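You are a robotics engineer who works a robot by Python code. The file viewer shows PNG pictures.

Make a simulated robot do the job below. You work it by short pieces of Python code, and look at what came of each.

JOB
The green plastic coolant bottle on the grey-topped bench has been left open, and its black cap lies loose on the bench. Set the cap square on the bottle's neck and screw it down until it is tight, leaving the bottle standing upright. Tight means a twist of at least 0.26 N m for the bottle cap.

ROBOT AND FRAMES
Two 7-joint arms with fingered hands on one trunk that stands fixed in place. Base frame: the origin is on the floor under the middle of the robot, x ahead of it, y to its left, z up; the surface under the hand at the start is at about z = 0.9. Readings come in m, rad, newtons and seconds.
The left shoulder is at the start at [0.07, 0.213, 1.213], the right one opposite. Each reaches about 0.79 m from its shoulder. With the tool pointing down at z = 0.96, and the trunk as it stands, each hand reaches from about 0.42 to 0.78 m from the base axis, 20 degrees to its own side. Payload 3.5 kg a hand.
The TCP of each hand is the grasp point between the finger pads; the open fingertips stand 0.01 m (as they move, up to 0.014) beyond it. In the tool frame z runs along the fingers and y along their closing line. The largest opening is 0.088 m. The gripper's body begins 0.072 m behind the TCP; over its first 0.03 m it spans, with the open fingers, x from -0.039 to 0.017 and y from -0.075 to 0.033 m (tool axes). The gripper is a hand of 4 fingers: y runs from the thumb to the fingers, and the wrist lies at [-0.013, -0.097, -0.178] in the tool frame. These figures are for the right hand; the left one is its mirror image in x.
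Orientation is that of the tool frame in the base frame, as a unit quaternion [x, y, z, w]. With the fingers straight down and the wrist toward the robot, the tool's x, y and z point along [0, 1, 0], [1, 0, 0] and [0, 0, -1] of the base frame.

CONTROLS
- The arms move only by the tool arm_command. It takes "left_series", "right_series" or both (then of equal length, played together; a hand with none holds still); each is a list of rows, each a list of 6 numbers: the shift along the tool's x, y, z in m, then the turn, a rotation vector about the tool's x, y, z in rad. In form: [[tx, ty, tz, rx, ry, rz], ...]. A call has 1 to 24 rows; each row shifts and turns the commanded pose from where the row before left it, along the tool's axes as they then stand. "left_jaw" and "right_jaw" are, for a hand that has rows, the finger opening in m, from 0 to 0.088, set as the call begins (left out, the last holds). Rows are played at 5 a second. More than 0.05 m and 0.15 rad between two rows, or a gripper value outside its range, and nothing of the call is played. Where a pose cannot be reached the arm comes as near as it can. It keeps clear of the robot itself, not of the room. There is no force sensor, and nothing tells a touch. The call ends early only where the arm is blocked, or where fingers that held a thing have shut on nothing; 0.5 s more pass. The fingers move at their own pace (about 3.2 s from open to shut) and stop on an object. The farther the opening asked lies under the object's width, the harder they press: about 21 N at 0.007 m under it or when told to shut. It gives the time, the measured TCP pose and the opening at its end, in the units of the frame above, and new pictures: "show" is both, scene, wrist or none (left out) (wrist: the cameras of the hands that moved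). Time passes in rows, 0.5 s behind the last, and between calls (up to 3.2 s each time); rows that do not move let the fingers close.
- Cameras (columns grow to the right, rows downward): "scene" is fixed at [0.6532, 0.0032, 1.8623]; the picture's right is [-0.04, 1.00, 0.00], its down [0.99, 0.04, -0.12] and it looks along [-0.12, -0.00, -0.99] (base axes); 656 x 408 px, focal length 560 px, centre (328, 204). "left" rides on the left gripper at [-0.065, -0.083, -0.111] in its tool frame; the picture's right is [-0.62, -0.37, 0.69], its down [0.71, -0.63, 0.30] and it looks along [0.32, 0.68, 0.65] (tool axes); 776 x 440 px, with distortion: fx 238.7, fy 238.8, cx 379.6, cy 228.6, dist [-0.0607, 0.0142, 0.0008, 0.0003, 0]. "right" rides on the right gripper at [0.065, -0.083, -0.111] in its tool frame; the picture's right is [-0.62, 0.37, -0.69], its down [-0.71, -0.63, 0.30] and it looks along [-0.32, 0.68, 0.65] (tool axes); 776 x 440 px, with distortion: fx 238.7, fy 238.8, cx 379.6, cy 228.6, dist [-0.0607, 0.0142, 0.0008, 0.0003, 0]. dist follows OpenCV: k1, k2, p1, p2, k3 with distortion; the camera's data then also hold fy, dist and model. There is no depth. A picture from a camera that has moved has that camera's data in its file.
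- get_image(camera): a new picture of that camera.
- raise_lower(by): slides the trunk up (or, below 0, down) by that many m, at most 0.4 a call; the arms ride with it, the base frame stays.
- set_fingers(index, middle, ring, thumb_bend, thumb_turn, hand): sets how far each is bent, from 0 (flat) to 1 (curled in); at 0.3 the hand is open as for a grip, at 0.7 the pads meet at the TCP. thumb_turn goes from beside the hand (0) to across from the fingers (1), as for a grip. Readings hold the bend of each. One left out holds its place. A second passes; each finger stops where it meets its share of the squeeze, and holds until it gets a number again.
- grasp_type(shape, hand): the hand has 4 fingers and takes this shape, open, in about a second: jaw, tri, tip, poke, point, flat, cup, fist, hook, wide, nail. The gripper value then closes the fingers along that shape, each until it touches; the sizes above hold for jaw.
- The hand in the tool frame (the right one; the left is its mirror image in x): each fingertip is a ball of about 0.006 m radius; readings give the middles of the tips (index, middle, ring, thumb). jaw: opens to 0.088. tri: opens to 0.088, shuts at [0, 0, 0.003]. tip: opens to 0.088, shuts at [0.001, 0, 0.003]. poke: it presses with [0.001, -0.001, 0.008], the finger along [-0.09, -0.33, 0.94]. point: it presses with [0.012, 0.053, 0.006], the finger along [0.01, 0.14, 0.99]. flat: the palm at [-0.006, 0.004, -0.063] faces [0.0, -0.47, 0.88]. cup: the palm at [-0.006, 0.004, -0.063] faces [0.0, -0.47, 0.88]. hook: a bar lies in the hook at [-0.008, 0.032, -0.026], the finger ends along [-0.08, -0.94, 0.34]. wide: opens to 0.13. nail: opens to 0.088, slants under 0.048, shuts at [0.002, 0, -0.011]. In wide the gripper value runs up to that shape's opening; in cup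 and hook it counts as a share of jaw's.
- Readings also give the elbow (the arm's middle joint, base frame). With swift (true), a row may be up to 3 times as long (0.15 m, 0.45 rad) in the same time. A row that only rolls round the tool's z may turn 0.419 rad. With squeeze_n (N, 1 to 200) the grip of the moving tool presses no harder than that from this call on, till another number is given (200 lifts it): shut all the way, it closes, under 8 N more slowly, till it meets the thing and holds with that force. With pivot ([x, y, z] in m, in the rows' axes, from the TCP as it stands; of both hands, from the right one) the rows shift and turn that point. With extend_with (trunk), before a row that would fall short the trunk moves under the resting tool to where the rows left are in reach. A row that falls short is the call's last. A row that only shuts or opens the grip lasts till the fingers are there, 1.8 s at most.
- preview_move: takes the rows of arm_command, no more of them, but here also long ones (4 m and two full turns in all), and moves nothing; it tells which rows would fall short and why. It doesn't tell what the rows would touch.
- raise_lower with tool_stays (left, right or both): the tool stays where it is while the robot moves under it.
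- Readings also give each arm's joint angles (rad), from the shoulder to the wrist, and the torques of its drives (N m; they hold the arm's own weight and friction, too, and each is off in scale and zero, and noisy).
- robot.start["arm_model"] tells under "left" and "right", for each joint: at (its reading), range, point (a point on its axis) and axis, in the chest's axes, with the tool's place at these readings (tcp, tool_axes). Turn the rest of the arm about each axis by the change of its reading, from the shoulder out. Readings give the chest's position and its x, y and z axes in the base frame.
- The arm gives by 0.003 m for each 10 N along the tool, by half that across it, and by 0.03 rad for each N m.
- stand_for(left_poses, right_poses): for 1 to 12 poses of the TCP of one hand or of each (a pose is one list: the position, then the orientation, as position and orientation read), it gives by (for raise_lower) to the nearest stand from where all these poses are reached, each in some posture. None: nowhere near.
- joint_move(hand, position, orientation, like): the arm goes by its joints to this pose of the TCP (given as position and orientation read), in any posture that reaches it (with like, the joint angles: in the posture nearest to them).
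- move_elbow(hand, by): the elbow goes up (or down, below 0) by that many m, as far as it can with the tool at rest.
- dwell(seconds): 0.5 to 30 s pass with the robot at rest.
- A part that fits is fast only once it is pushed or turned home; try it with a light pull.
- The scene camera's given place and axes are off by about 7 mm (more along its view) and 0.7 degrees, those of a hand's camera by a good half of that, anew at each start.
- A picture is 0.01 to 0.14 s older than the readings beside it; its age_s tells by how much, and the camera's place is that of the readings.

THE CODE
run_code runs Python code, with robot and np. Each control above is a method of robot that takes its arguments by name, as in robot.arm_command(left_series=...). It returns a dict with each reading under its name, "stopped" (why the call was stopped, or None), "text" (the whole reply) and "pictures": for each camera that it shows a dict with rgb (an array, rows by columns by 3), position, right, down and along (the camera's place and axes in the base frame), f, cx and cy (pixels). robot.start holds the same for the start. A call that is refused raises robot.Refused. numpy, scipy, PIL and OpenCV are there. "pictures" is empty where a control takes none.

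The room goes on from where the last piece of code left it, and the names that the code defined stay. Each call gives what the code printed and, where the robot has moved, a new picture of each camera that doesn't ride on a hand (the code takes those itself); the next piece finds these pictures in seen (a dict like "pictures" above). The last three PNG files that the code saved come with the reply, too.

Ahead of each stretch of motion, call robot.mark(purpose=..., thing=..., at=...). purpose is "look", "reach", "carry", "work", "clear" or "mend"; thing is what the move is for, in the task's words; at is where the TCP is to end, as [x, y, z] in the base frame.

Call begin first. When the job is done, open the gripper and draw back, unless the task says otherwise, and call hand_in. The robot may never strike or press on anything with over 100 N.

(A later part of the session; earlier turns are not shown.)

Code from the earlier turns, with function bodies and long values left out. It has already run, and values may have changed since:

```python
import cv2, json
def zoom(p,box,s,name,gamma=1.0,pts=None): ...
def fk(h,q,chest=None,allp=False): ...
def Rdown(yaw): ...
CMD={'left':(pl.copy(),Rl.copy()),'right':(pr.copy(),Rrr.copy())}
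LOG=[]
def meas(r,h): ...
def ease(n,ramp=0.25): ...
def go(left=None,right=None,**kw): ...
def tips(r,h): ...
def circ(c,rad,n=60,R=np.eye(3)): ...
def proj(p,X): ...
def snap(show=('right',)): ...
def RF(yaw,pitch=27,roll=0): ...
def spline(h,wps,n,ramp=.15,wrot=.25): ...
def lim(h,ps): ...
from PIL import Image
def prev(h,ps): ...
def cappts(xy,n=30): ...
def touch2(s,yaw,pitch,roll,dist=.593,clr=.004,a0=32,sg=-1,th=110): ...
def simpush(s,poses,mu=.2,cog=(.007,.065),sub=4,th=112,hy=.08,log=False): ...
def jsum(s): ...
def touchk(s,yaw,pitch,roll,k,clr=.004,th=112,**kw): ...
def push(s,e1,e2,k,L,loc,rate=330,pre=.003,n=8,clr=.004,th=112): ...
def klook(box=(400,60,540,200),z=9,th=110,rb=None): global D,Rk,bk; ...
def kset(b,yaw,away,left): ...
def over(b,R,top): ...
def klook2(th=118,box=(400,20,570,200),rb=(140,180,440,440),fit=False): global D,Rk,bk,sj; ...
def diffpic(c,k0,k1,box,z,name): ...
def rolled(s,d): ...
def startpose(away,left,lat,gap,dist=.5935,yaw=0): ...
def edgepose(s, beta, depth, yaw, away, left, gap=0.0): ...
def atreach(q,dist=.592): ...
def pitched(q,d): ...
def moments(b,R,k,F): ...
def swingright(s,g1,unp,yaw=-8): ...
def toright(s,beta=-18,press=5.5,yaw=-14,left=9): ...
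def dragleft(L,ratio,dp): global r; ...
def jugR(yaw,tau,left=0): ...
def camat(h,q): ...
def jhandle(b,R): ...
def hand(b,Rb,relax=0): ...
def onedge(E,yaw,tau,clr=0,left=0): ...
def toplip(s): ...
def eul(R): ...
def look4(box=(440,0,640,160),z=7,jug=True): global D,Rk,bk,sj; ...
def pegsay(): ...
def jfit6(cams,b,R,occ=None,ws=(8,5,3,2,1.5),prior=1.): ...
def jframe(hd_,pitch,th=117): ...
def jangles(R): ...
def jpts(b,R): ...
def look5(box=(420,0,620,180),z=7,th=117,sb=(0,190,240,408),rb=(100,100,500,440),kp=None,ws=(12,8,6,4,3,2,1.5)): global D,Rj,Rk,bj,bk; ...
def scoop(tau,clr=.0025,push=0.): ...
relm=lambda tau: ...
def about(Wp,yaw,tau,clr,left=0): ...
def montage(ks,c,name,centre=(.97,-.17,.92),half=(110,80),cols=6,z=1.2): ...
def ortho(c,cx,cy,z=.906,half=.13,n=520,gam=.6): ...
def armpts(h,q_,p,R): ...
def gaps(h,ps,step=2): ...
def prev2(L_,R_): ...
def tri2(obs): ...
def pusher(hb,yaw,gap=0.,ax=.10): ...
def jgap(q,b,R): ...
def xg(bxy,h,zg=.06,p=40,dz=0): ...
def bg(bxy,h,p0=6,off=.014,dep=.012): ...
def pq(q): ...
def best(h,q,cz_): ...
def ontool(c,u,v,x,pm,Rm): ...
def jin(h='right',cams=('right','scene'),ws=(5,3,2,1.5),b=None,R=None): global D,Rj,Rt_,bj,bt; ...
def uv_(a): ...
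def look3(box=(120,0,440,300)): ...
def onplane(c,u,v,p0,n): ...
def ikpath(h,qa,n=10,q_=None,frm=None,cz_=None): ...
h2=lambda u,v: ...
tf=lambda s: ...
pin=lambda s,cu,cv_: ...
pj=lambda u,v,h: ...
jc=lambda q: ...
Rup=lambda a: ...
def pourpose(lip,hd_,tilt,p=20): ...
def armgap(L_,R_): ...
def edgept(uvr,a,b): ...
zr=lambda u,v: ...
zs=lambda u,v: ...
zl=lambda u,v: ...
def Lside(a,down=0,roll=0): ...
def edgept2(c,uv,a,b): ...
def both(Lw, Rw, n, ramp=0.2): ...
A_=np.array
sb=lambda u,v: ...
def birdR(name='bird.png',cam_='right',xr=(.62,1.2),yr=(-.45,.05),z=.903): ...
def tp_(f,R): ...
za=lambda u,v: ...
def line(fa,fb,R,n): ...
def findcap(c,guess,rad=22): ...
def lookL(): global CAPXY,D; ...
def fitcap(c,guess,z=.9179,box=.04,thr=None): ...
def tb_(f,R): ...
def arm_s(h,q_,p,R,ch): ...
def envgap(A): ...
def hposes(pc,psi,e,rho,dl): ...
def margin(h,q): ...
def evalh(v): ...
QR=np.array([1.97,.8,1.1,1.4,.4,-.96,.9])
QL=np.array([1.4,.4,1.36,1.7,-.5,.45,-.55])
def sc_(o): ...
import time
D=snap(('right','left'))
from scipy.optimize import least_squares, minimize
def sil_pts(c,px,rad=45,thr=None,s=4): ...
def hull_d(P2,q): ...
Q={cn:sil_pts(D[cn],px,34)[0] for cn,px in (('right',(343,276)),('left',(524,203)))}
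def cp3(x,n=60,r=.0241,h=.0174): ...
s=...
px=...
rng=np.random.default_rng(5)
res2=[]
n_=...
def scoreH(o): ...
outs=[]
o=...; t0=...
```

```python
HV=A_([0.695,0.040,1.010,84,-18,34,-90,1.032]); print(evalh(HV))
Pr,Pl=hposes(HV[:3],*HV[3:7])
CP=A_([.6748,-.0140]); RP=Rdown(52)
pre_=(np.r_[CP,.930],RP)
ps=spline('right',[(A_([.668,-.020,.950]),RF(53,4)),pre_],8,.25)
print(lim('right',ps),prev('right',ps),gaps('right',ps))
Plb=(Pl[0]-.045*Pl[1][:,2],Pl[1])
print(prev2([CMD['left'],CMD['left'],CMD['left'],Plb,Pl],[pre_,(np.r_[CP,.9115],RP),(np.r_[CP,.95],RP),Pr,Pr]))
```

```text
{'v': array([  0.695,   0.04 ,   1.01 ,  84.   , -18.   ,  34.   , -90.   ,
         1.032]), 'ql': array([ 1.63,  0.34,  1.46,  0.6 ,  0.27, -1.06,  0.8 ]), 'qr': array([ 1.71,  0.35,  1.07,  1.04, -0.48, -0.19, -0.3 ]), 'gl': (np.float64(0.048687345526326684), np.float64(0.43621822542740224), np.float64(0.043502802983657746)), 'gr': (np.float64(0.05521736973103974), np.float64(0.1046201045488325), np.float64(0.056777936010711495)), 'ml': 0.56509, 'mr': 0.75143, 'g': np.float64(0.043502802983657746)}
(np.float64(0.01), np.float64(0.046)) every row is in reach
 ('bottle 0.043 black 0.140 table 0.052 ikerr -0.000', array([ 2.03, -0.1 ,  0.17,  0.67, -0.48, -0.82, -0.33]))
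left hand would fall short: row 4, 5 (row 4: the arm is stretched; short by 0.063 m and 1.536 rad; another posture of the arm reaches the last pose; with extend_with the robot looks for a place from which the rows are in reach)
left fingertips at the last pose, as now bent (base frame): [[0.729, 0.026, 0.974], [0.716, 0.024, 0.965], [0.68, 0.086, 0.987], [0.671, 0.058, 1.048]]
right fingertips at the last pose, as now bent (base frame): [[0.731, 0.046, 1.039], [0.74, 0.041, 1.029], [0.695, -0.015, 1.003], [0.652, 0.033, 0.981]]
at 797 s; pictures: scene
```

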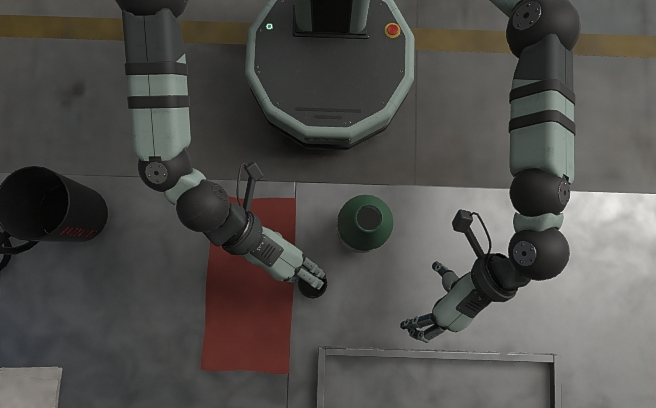

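```python
def wr_(h): return A_([-.013 if h=='right' else .013,-.097,-.178])
def wpath(h,wps,n,ramp=.2,frm=None,k=1.):
    w=k*wr_(h); keep=CMD[h]; a=keep if frm is None else frm
    CMD[h]=(a[0]+a[1]@w,a[1])
    try: ps=spline(h,[(p+R@w,R) for p,R in wps],n,ramp)
    finally: CMD[h]=keep
    return [(p-R@w,R) for p,R in ps]
def wdist(h,P,cz=None):
    cz=LOG[-1]['chest position'][2] if cz is None else cz
    sh=fk(h,np.array(LOG[-1][h+'_joint angles']),A_([.004,0,cz]),True)[2][1][0]
    return np.linalg.norm(P[0]+P[1]@wr_(h)-sh)
def handgap(h,P,op=.062):
    m=A_([1 if h=='right' else -1,1,1]); o=op/2+.006
    pts=[([.007,o,.002],.008),([-.008,o,.002],.008),([0,-o,.002],.008),([.008,o+.006,-.025],.009),([-.01,o+.006,-.025],.009),([0,-o-.002,-.025],.01),([0,-.035,-.055],.016),([-.011,.02,-.05],.028),([-.011,-.005,-.075],.032),([-.012,-.045,-.11],.038),([.065,-.083,-.111],.025)]
    return envgap([(P[0]+P[1]@(m*x),r) for x,r in pts])
HV=A_([0.690,0.045,1.010,88,-18,34,-90,1.032]); print(evalh(HV))
Pr,Pl=hposes(HV[:3],*HV[3:7]); Plb=(Pl[0]-.045*Pl[1][:,2],Pl[1])
up_=(np.r_[CP,.945],RP)
Lp=wpath('left',[Plb],18); Rp=wpath('right',[Pr],18,frm=up_)
for a,b in zip(Lp,Rp): print(a[0].round(3),round(wdist('left',a),3),np.round(handgap('left',a),3),b[0].round(3),round(wdist('right',b),3),np.round(handgap('right',b),3))
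print(prev2([CMD['left']]*3+Lp+[Pl],[pre_,(np.r_[CP,.9115],RP),up_]+Rp+[Pr]))
```

```text
{'v': array([  0.69 ,   0.045,   1.01 ,  88.   , -18.   ,  34.   , -90.   ,
         1.032]), 'ql': array([ 1.61,  0.46,  1.57,  0.82,  0.37, -0.86,  0.74]), 'qr': array([ 1.68,  0.33,  1.1 ,  0.97, -0.5 , -0.3 , -0.29]), 'gl': (np.float64(0.0414713327125988), np.float64(0.4394655886953181), np.float64(0.043502802983657746)), 'gr': (np.float64(0.05798080883331302), np.float64(0.10469552367726545), np.float64(0.05338781318642009)), 'ml': 0.78509, 'mr': 0.73143, 'g': np.float64(0.0414713327125988)}
[0.686 0.153 1.026] 0.573 [0.076 0.507 0.114] [ 0.675 -0.013  0.945] 0.573 [0.042 0.28  0.034]
[0.683 0.15  1.022] 0.572 [0.071 0.504 0.11 ] [ 0.674 -0.008  0.944] 0.572 [0.04  0.28  0.032]
[0.679 0.145 1.017] 0.571 [0.063 0.499 0.103] [ 0.673 -0.001  0.944] 0.57 [0.038 0.281 0.03 ]
[0.673 0.138 1.01 ] 0.569 [0.052 0.492 0.094] [0.672 0.008 0.944] 0.567 [0.035 0.283 0.029]
[0.667 0.13  1.005] 0.568 [0.041 0.485 0.086] [0.672 0.017 0.945] 0.565 [0.032 0.284 0.028]
[0.662 0.122 1.001] 0.566 [0.031 0.478 0.079] [0.672 0.026 0.948] 0.562 [0.031 0.284 0.029]
[0.659 0.115 0.999] 0.565 [0.022 0.471 0.074] [0.672 0.033 0.952] 0.56 [0.03  0.285 0.031]
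[0.657 0.108 0.998] 0.565 [0.015 0.465 0.07 ] [0.673 0.04  0.956] 0.558 [0.029 0.284 0.034]
[0.656 0.101 0.998] 0.564 [0.01  0.46  0.067] [0.674 0.045 0.962] 0.555 [0.029 0.284 0.038]
[0.657 0.096 0.998] 0.564 [0.008 0.456 0.065] [0.676 0.049 0.968] 0.553 [0.027 0.283 0.043]
[0.66  0.092 0.999] 0.564 [0.009 0.453 0.059] [0.677 0.052 0.975] 0.552 [0.026 0.281 0.049]
[0.664 0.089 1.   ] 0.564 [0.013 0.451 0.054] [0.679 0.053 0.982] 0.55 [0.026 0.279 0.055]
[0.669 0.087 1.   ] 0.564 [0.019 0.45  0.048] [0.682 0.053 0.989] 0.548 [0.027 0.276 0.061]
[0.675 0.087 1.   ] 0.565 [0.027 0.449 0.043] [0.684 0.051 0.997] 0.547 [0.029 0.273 0.068]
[0.682 0.088 0.998] 0.566 [0.036 0.45  0.037] [0.687 0.048 1.003] 0.546 [0.031 0.27  0.074]
[0.687 0.089 0.997] 0.567 [0.043 0.451 0.033] [0.688 0.045 1.008] 0.545 [0.033 0.267 0.075]
[0.691 0.09  0.996] 0.567 [0.047 0.451 0.03 ] [0.69  0.043 1.01 ] 0.545 [0.034 0.265 0.073]
[0.692 0.091 0.995] 0.568 [0.049 0.452 0.03 ] [0.69  0.042 1.011] 0.544 [0.035 0.264 0.073]
every row is in reach
left fingertips at the last pose, as now bent (base frame): [[0.725, 0.033, 0.973], [0.712, 0.03, 0.965], [0.672, 0.09, 0.987], [0.664, 0.061, 1.048]]
right fingertips at the last pose, as now bent (base frame): [[0.726, 0.053, 1.038], [0.735, 0.05, 1.028], [0.694, -0.01, 1.003], [0.648, 0.036, 0.981]]
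at 800 s; pictures: scene
```

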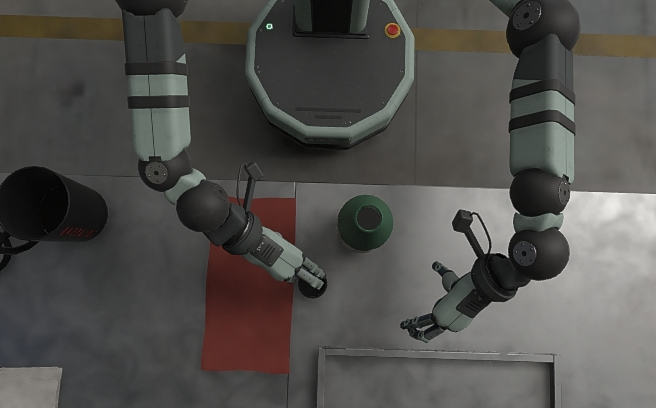

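```python
robot.mark(purpose='reach',thing='black cap',at=[.6748,-.014,.9115])
SHOW=['right']
ps=spline('right',[(A_([.668,-.020,.952]),RF(53,4)),(np.r_[CP,.932],RP)],7,.25)
r=go(right=ps,right_jaw=.062)
D=snap(())
def capfit_flat(cn,guess,z=.9005,rad=40):
    c=D[cn]; px=proj(c,A_([[guess[0],guess[1],z+.009]]))[0]; q,thr=sil_pts(c,px,rad)
    s=least_squares(lambda x:hull_d(proj(c,cp3([x[0],x[1],z],60,x[2],x[3])),q),[guess[0],guess[1],.0245,.016],loss='soft_l1',f_scale=.3,x_scale=.001)
    return s.x.round(4),round(np.median(abs(s.fun)),2),px.astype(int)
o=[]
for cn in ('right','left'):
    x,e,px=capfit_flat(cn,CP,rad=50 if cn=='right' else 34); print(cn,x,e)
    o.append(zoom(D[cn],(px[0]-80,px[1]-80,px[0]+80,px[1]+80),5,None,.6,np.vstack([proj(D[cn],cappts(CP)),proj(D[cn],tips(r,'right'))])))
Image.fromarray(np.hstack(o)).save('z.png'); print(tips(r,'right'))
```

```text
t 801.9 stopped None chest [0.0041, -0.0, 1.0318]
right [ 0.6726 -0.0147  0.9286] err mm [-2.2 -0.7 -3.4] rot [-0.0032 -0.0031 -0.0049] w 0.0621 bend [0.42, 0.42, 0.95, 0.42, 0.99]
   tips [[0.0069, 0.0372, 0.0028], [-0.0074, 0.0367, 0.0032], [-0.0203, -0.0056, -0.0463], [-0.0006, -0.038, 0.0033]]
   q [2.056, -0.098, 0.141, 0.71, -0.504, -0.784, -0.311] tau [17.08, 2.4, 1.14, -5.14, -0.22, 0.56, 0.03]
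right [ 0.6748 -0.0117  0.0244  0.0164] 0.14
left [ 0.6766 -0.0139  0.0248  0.0165] 0.36
[[ 0.6902  0.0188  0.9257]
 [ 0.7012  0.0095  0.9254]
 [ 0.6849 -0.0315  0.975 ]
 [ 0.6495 -0.0449  0.9253]]
at 803 s; pictures: scene, z.png
```

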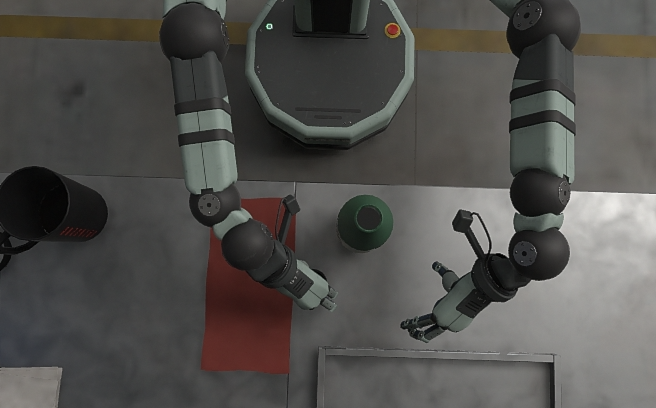

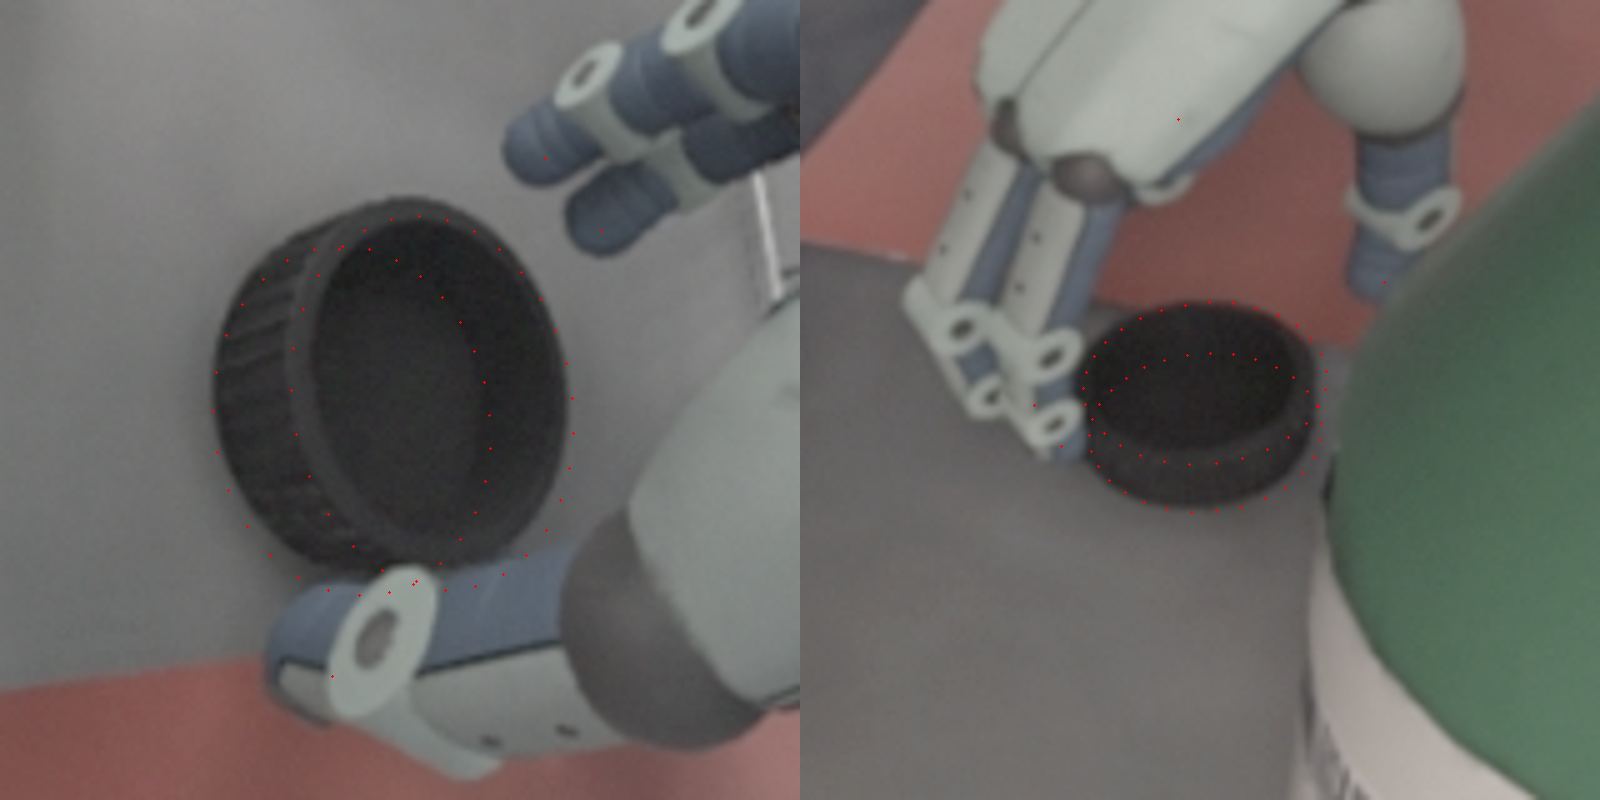

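```python
ps=spline('right',[(A_([.6773,-.0128,.9150]),RP)],4,.3)
r=go(right=ps)
print(tips(r,'right'))
D=snap(()); o=[]
for cn in ('right','left'):
    px=proj(D[cn],A_([[.675,-.013,.91]]))[0].astype(int)
    o.append(zoom(D[cn],(px[0]-80,px[1]-80,px[0]+80,px[1]+80),5,None,.6,proj(D[cn],tips(r,'right'))))
Image.fromarray(np.hstack(o)).save('z.png')
```

```text
t 805.8 stopped None chest [0.0041, -0.0, 1.0318]
right [ 0.6767 -0.0126  0.9128] err mm [-0.6  0.2 -2.2] rot [-0.0032 -0.0031 -0.0049] w 0.0621 bend [0.42, 0.42, 0.95, 0.42, 0.99]
   tips [[0.0069, 0.0372, 0.0028], [-0.0074, 0.0367, 0.0032], [-0.0203, -0.0056, -0.0463], [-0.0006, -0.038, 0.0033]]
   q [2.016, -0.106, 0.136, 0.693, -0.494, -0.761, -0.323] tau [16.16, 2.3, 1.31, -5.78, -0.14, 0.49, -0.02]
[[ 0.6943  0.0209  0.9099]
 [ 0.7053  0.0116  0.9096]
 [ 0.689  -0.0294  0.9592]
 [ 0.6536 -0.0428  0.9095]]
at 806 s; pictures: scene, z.png
```

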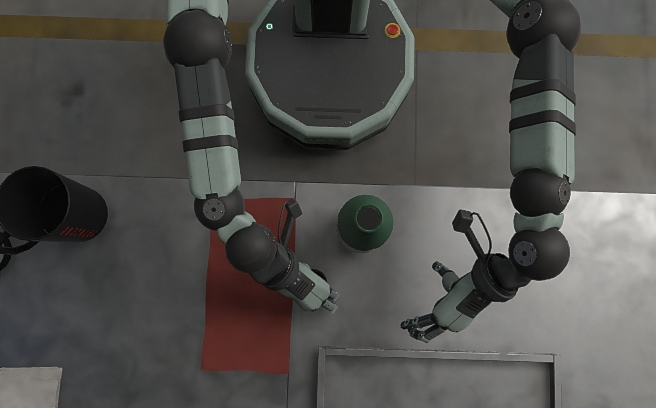

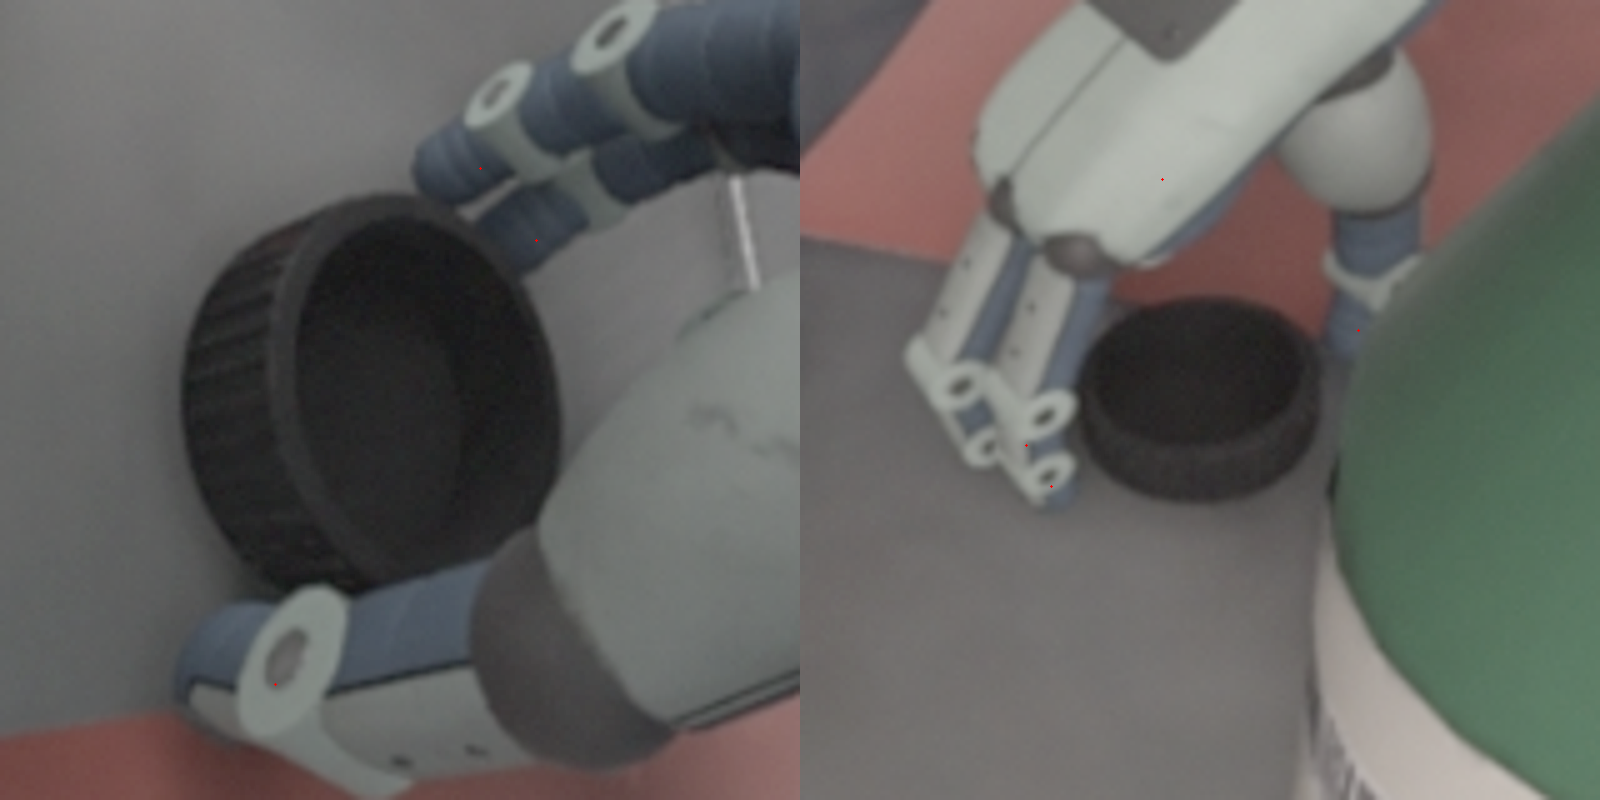

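```python
Pg=(A_([.6768,-.0131,.9141]),RP)
r=go(right=[Pg,Pg,Pg,Pg],right_jaw=0,squeeze_n=6)
print(tips(r,'right'))
def look2(pt,r,rad=80,s=5,pts=None,g=.6):
    global D
    D=snap(()); o=[]
    for cn in ('right','left'):
        px=proj(D[cn],A_([pt]))[0].astype(int)
        o.append(zoom(D[cn],(px[0]-rad,px[1]-rad,px[0]+rad,px[1]+rad),s,None,g,None if pts is None else proj(D[cn],pts)))
    Image.fromarray(np.hstack(o)).save('z.png')
look2([.675,-.013,.91],r,pts=tips(r,'right'))
r2=robot.get_image(camera='scene'); print(r2.get('right_width'),r2.get('right_fingertips'))
```

```text
t 809.6 stopped None chest [0.0041, -0.0, 1.0318]
right [ 0.6752 -0.0131  0.9103] err mm [-1.6  0.  -3.8] rot [-0.0032 -0.0031 -0.0049] w 0.0445 bend [0.51, 0.52, 0.95, 0.48, 1.0]
   tips [[0.0065, 0.0274, 0.0029], [-0.0073, 0.0258, 0.0039], [-0.0203, -0.0056, -0.0463], [-0.0003, -0.0315, 0.0031]]
   q [2.019, -0.106, 0.133, 0.703, -0.496, -0.754, -0.323] tau [16.83, 1.94, 1.42, -5.57, -0.11, 0.48, 0.02]
[[ 0.6871  0.0124  0.9074]
 [ 0.6969  0.0026  0.9064]
 [ 0.6875 -0.0299  0.9567]
 [ 0.6559 -0.038   0.9072]]
None None
at 811 s; pictures: scene, z.png
```

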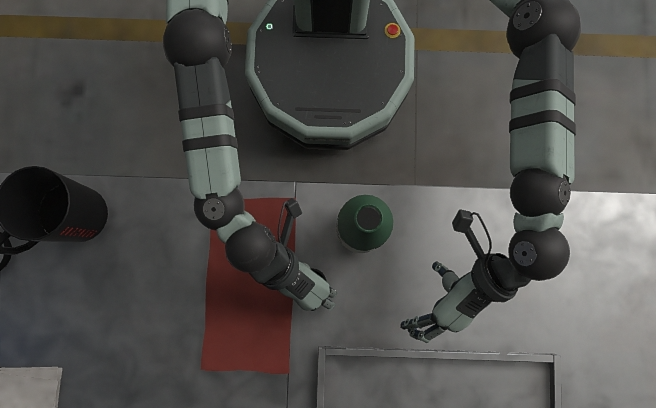

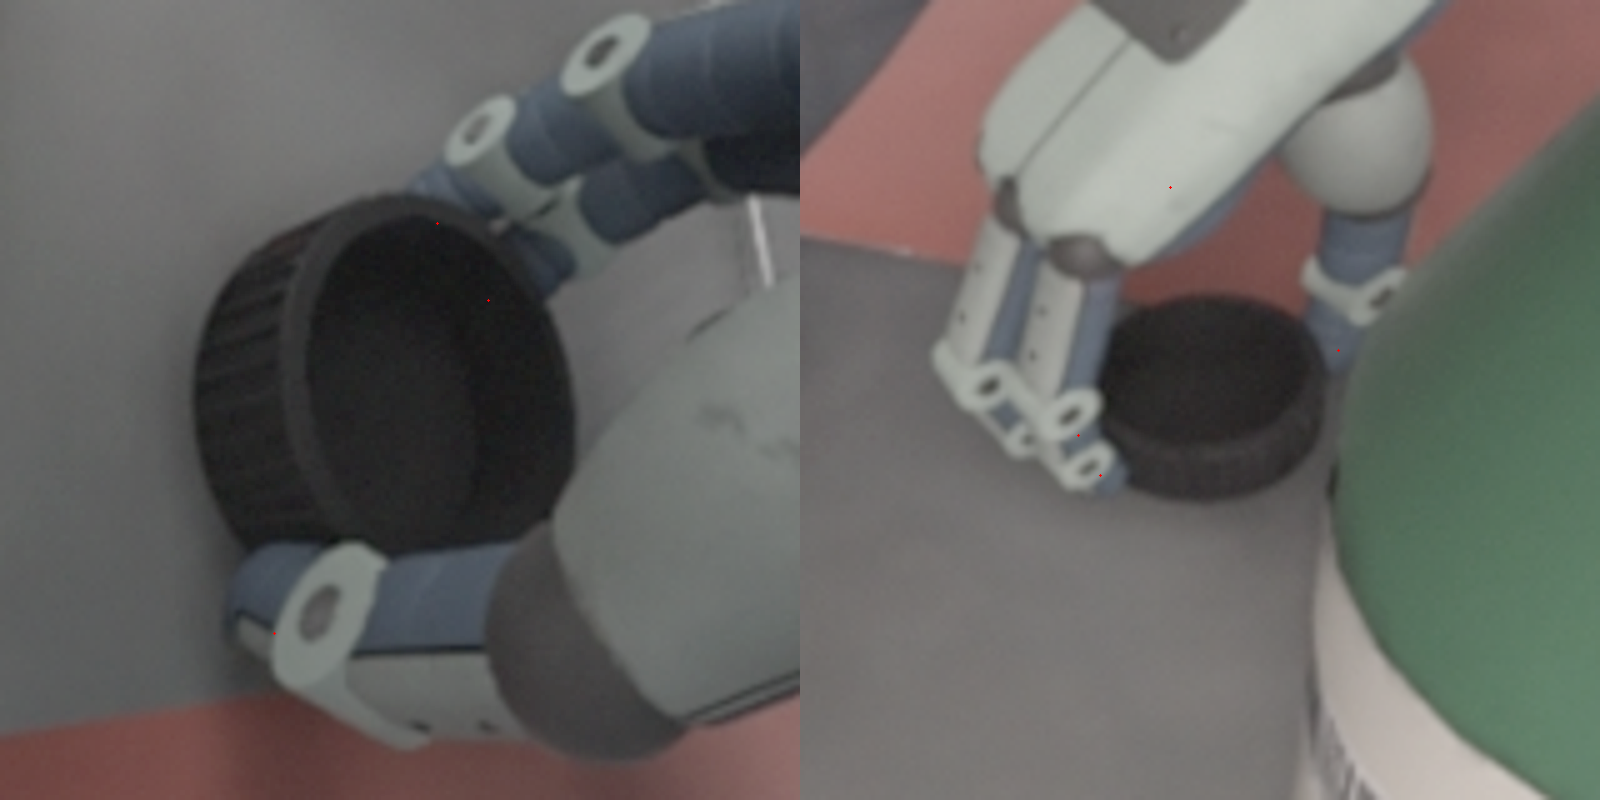

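```python
robot.mark(purpose='carry',thing='black cap',at=[float(x) for x in Pr[0].round(4)])
D_grip=D
ps=spline('right',[(A_([.6768,-.0131,.934]),RP)],5,.3)
r=go(right=ps)
look2(meas(r,'right')[0],r,pts=tips(r,'right'))
```

```text
t 812.1 stopped None chest [0.0041, -0.0, 1.0318]
right [ 0.6764 -0.0141  0.932 ] err mm [-0.4 -1.  -2. ] rot [-0.0032 -0.0031 -0.0049] w 0.0424 bend [0.52, 0.52, 1.0, 0.51, 1.0]
   tips [[0.0069, 0.0263, 0.0027], [-0.007, 0.0258, 0.003], [-0.0215, -0.0039, -0.0535], [0.0001, -0.0296, 0.0025]]
   q [2.032, -0.098, 0.159, 0.66, -0.494, -0.815, -0.312] tau [16.21, 2.47, 1.68, -5.69, -0.1, 0.41, -0.02]
at 813 s; pictures: scene, z.png
```

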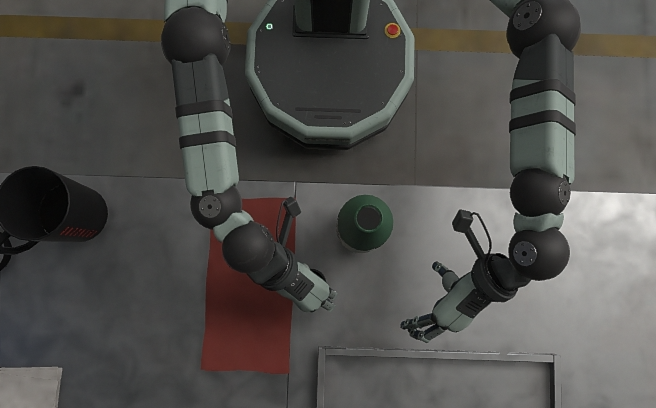

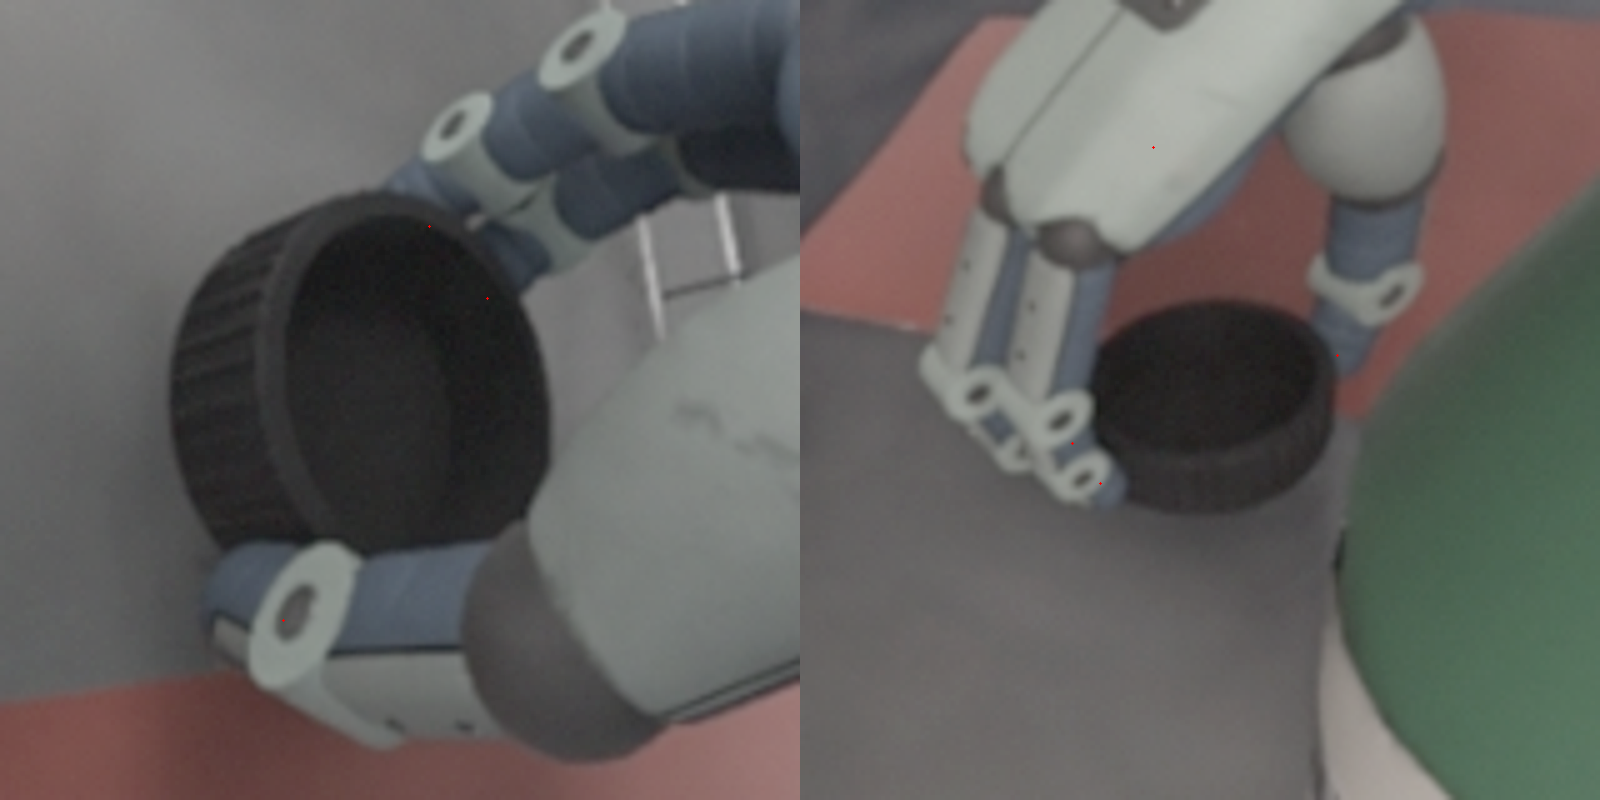

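```python
D_l=D; D=snap(())
px=proj(D['right'],A_([meas(r,'right')[0]]))[0].astype(int); print(px)
def shift_of(a,b,box,m=8):
    A=cv2.cvtColor(a,cv2.COLOR_RGB2GRAY).astype(np.float32); B=cv2.cvtColor(b,cv2.COLOR_RGB2GRAY).astype(np.float32)
    t=cv2.resize(A[box[1]:box[3],box[0]:box[2]],None,fx=5,fy=5,interpolation=cv2.INTER_CUBIC); s=cv2.resize(B[box[1]-m:box[3]+m,box[0]-m:box[2]+m],None,fx=5,fy=5,interpolation=cv2.INTER_CUBIC)
    _,mx,_,l=cv2.minMaxLoc(cv2.matchTemplate(s,t,cv2.TM_CCOEFF_NORMED)); return (A_(l)/5-m).round(1),round(mx,3)
BX=[(px[0]-52,px[1]-35,px[0]-15,px[1]+20),(px[0]+10,px[1]-15,px[0]+38,px[1]+8)]
for b in BX: print(shift_of(D_grip['right']['rgb'],D_l['right']['rgb'],b),shift_of(D_l['right']['rgb'],D['right']['rgb'],b))
Image.fromarray(np.hstack([zoom(d['right'],(px[0]-60,px[1]-80,px[0]+60,px[1]+80),5,None,.6) for d in (D_grip,D_l,D)])).save('z.png')
```

```text
[376 280]
(array([0.2, 0.8]), 0.99) (array([0., 0.]), 0.998)
(array([0. , 0.2]), 0.996) (array([0., 0.]), 0.999)
at 815 s; pictures: z.png
```

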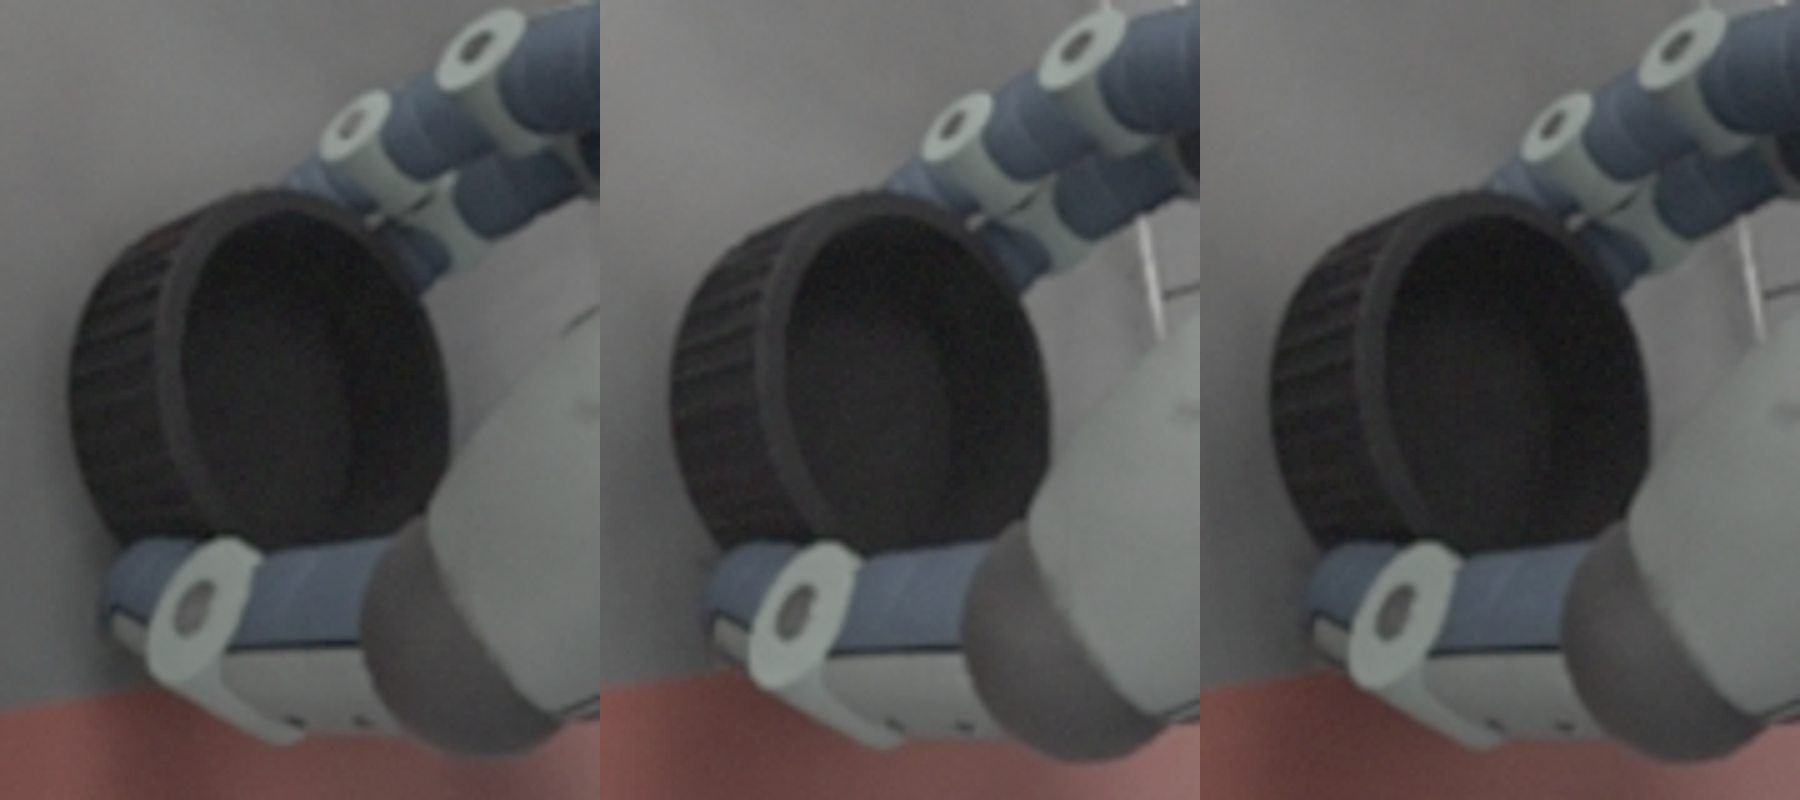

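```python
Plb=(Pl[0]-.04*Pl[1][:,2],Pl[1]); n=16
Lp=wpath('left',[Plb],n); e_=ease(n,.2)
Lp=[(p+A_([0,.035,.0])*np.sin(np.pi*s),R) for (p,R),s in zip(Lp,e_)]
Rp=wpath('right',[Pr],n,k=.3)
Rp=[(p+A_([0,0,.008])*np.sin(np.pi*s),R) for (p,R),s in zip(Rp,e_)]
for a,b in zip(Lp,Rp): print(a[0].round(3),round(wdist('left',a),3),np.round(handgap('left',a,.07),3),b[0].round(3),round(wdist('right',b),3),np.round(handgap('right',b,.048),3))
print(lim('left',Lp),lim('right',Rp),gaps('left',Lp),gaps('right',Rp))
print(prev2(Lp+[Pl],Rp+[Pr]))
```

```text
[0.686 0.154 1.026] 0.573 [0.076 0.507 0.113] [ 0.677 -0.012  0.935] 0.574 [0.038 0.281 0.024]
[0.682 0.154 1.021] 0.573 [0.073 0.508 0.109] [ 0.677 -0.009  0.938] 0.573 [0.039 0.279 0.026]
[0.676 0.154 1.015] 0.572 [0.068 0.508 0.1  ] [ 0.677 -0.004  0.943] 0.572 [0.042 0.277 0.029]
[0.67  0.153 1.008] 0.571 [0.062 0.507 0.089] [0.678 0.002 0.949] 0.57 [0.045 0.274 0.034]
[0.664 0.15  1.003] 0.57 [0.055 0.505 0.081] [0.678 0.008 0.956] 0.568 [0.048 0.271 0.039]
[0.66  0.146 1.   ] 0.57 [0.048 0.501 0.074] [0.679 0.014 0.962] 0.565 [0.05  0.269 0.044]
[0.657 0.14  0.998] 0.569 [0.041 0.497 0.069] [0.68  0.019 0.969] 0.563 [0.052 0.267 0.049]
[0.656 0.134 0.998] 0.569 [0.034 0.492 0.066] [0.681 0.024 0.976] 0.56 [0.048 0.265 0.054]
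[0.657 0.127 0.999] 0.568 [0.029 0.486 0.064] [0.682 0.028 0.982] 0.557 [0.045 0.263 0.06 ]
[0.661 0.119 1.   ] 0.568 [0.026 0.479 0.059] [0.683 0.032 0.988] 0.554 [0.043 0.262 0.065]
[0.666 0.111 1.001] 0.567 [0.026 0.472 0.053] [0.685 0.035 0.994] 0.552 [0.041 0.262 0.07 ]
[0.672 0.103 1.001] 0.567 [0.028 0.464 0.047] [0.686 0.038 0.999] 0.549 [0.04  0.262 0.075]
[0.68  0.095 1.   ] 0.566 [0.034 0.456 0.041] [0.688 0.04  1.004] 0.547 [0.04  0.263 0.079]
[0.686 0.09  0.999] 0.566 [0.04  0.451 0.035] [0.689 0.041 1.008] 0.545 [0.04  0.264 0.076]
[0.69  0.087 0.997] 0.567 [0.044 0.448 0.032] [0.69  0.042 1.01 ] 0.545 [0.04  0.264 0.074]
[0.691 0.086 0.997] 0.567 [0.045 0.447 0.031] [0.69  0.042 1.011] 0.544 [0.04  0.264 0.073]
(np.float64(0.011), np.float64(0.161)) (np.float64(0.009), np.float64(0.105)) ('bottle 0.062 black 0.482 table 0.031 ikerr -0.000', array([ 1.57,  0.45,  1.7 ,  0.66,  0.64, -0.94,  0.47])) ('bottle 0.043 black 0.108 table 0.051 ikerr -0.000', array([ 1.77,  0.23,  0.74,  0.89, -0.76, -0.17, -0.  ]))
every row is in reach
left fingertips at the last pose, as now bent (base frame): [[0.725, 0.033, 0.973], [0.712, 0.03, 0.965], [0.672, 0.09, 0.987], [0.664, 0.061, 1.048]]
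right fingertips at the last pose, as now bent (base frame): [[0.707, 0.05, 1.027], [0.715, 0.046, 1.016], [0.695, -0.016, 1.006], [0.664, 0.04, 0.992]]
at 817 s; pictures: scene
```

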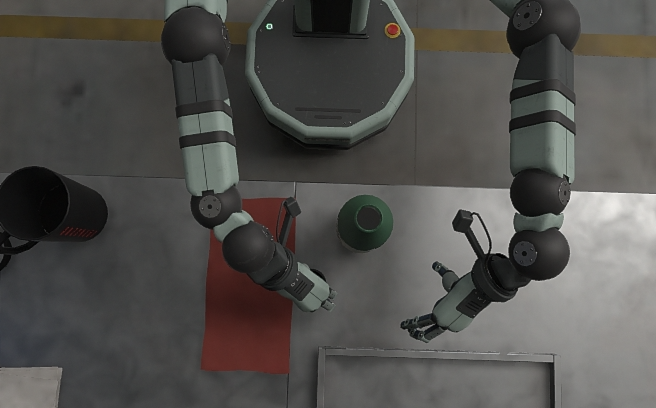

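```python
n=18
Lp=wpath('left',[Plb],n); e_=ease(n,.2)
Lp=[(p+A_([0,.04,.0])*np.sin(np.pi*s),R) for (p,R),s in zip(Lp,e_)]
Rp=wpath('right',[Pr],n,k=.3)
Rp=[(p+A_([0,0,.008])*np.sin(np.pi*s),R) for (p,R),s in zip(Rp,e_)]
print(lim('left',Lp)); SHOW=['left','right']
r=go(left=Lp,right=Rp,left_jaw=.066)
look2(meas(r,'right')[0],r,rad=100,s=4,pts=np.vstack([tips(r,'right'),tips(r,'left')]))
for b in BX: print(shift_of(D_l['right']['rgb'],D['right']['rgb'],b))
```

```text
(np.float64(0.01), np.float64(0.142))
t 824.0 stopped None chest [0.0042, -0.0003, 1.0318]
left [0.6921 0.0847 0.9957] err mm [ 0.7 -1.2 -1. ] rot [ 0.0001 -0.0004  0.0026] w 0.0638 bend [0.4, 0.4, 0.95, 0.42, 0.99]
   tips [[-0.0075, 0.0395, 0.0029], [0.0075, 0.0388, 0.0029], [0.0215, -0.0059, -0.0454], [0.0004, -0.04, 0.0018]]
   q [1.571, 0.454, 1.702, 0.677, 0.628, -0.932, 0.476] tau [15.73, 0.27, 5.29, 0.37, -1.02, -0.24, 0.04]
right [0.6895 0.0409 1.0077] err mm [-0.4 -1.2 -3.2] rot [-0.0039 -0.0004 -0.0037] w 0.0424 bend [0.52, 0.52, 1.0, 0.51, 1.0]
   tips [[0.0069, 0.0263, 0.0027], [-0.007, 0.0258, 0.003], [-0.0215, -0.0039, -0.0535], [0.0001, -0.0296, 0.0025]]
   q [1.773, 0.244, 0.74, 0.911, -0.754, -0.161, -0.024] tau [16.89, 0.5, 4.63, -3.38, -1.08, 0.51, 0.01]
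(array([8. , 3.2]), 0.77)
(array([-0.6, -2. ]), 0.986)
at 824 s; pictures: scene, z.png
```

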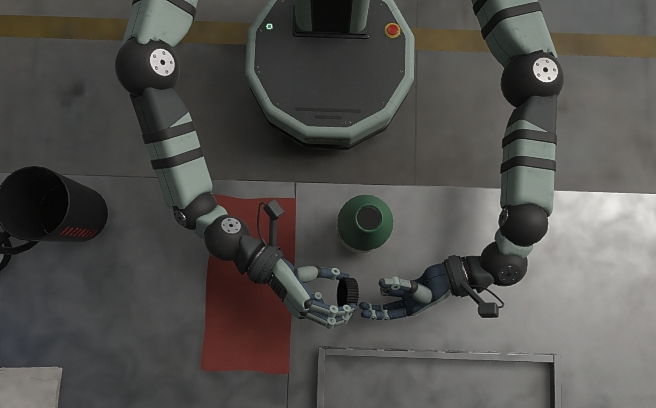

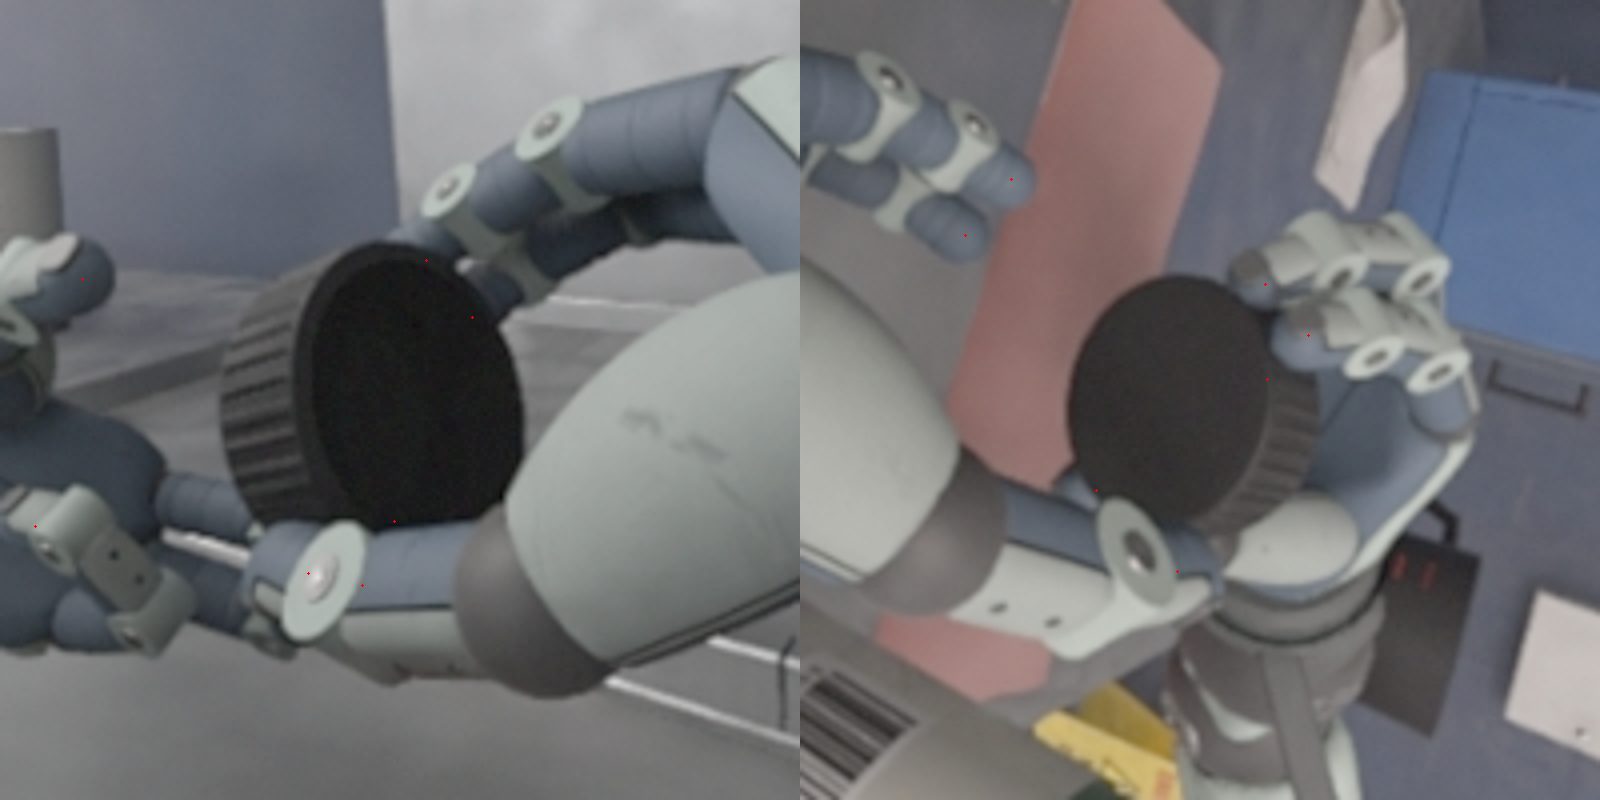

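```python
def capm(c,R,n=40,r=.0243,h=.017): return np.vstack([circ(c+R[:,2]*dz,r,n,R) for dz in (-h/2,h/2)])
pr,Rr_=meas(r,'right'); cc=pr+Rr_@A_([0,-.001,.0013]); pl,Rl_=meas(r,'left')
print('cap in left tool',(cc-pl)@Rl_)
o=[]
for cn,rad,s in (('right',60,6),('left',60,6),('scene',30,12)):
    px=proj(D[cn],A_([cc]))[0].astype(int)
    o.append(zoom(D[cn],(px[0]-rad,px[1]-rad,px[0]+rad,px[1]+rad),s,None,.6,proj(D[cn],np.vstack([capm(cc,Rr_),tips(r,'right'),tips(r,'left')]))))
Image.fromarray(np.hstack(o)).save('z.png')
```

```text
cap in left tool [0.0032 0.0011 0.0441]
at 824 s; pictures: none, as the robot has not moved
```

```python
Image.fromarray(np.hstack(o)).resize((1890,630)).save('z2.png')
```

```text
at 824 s; pictures: z2.png
```

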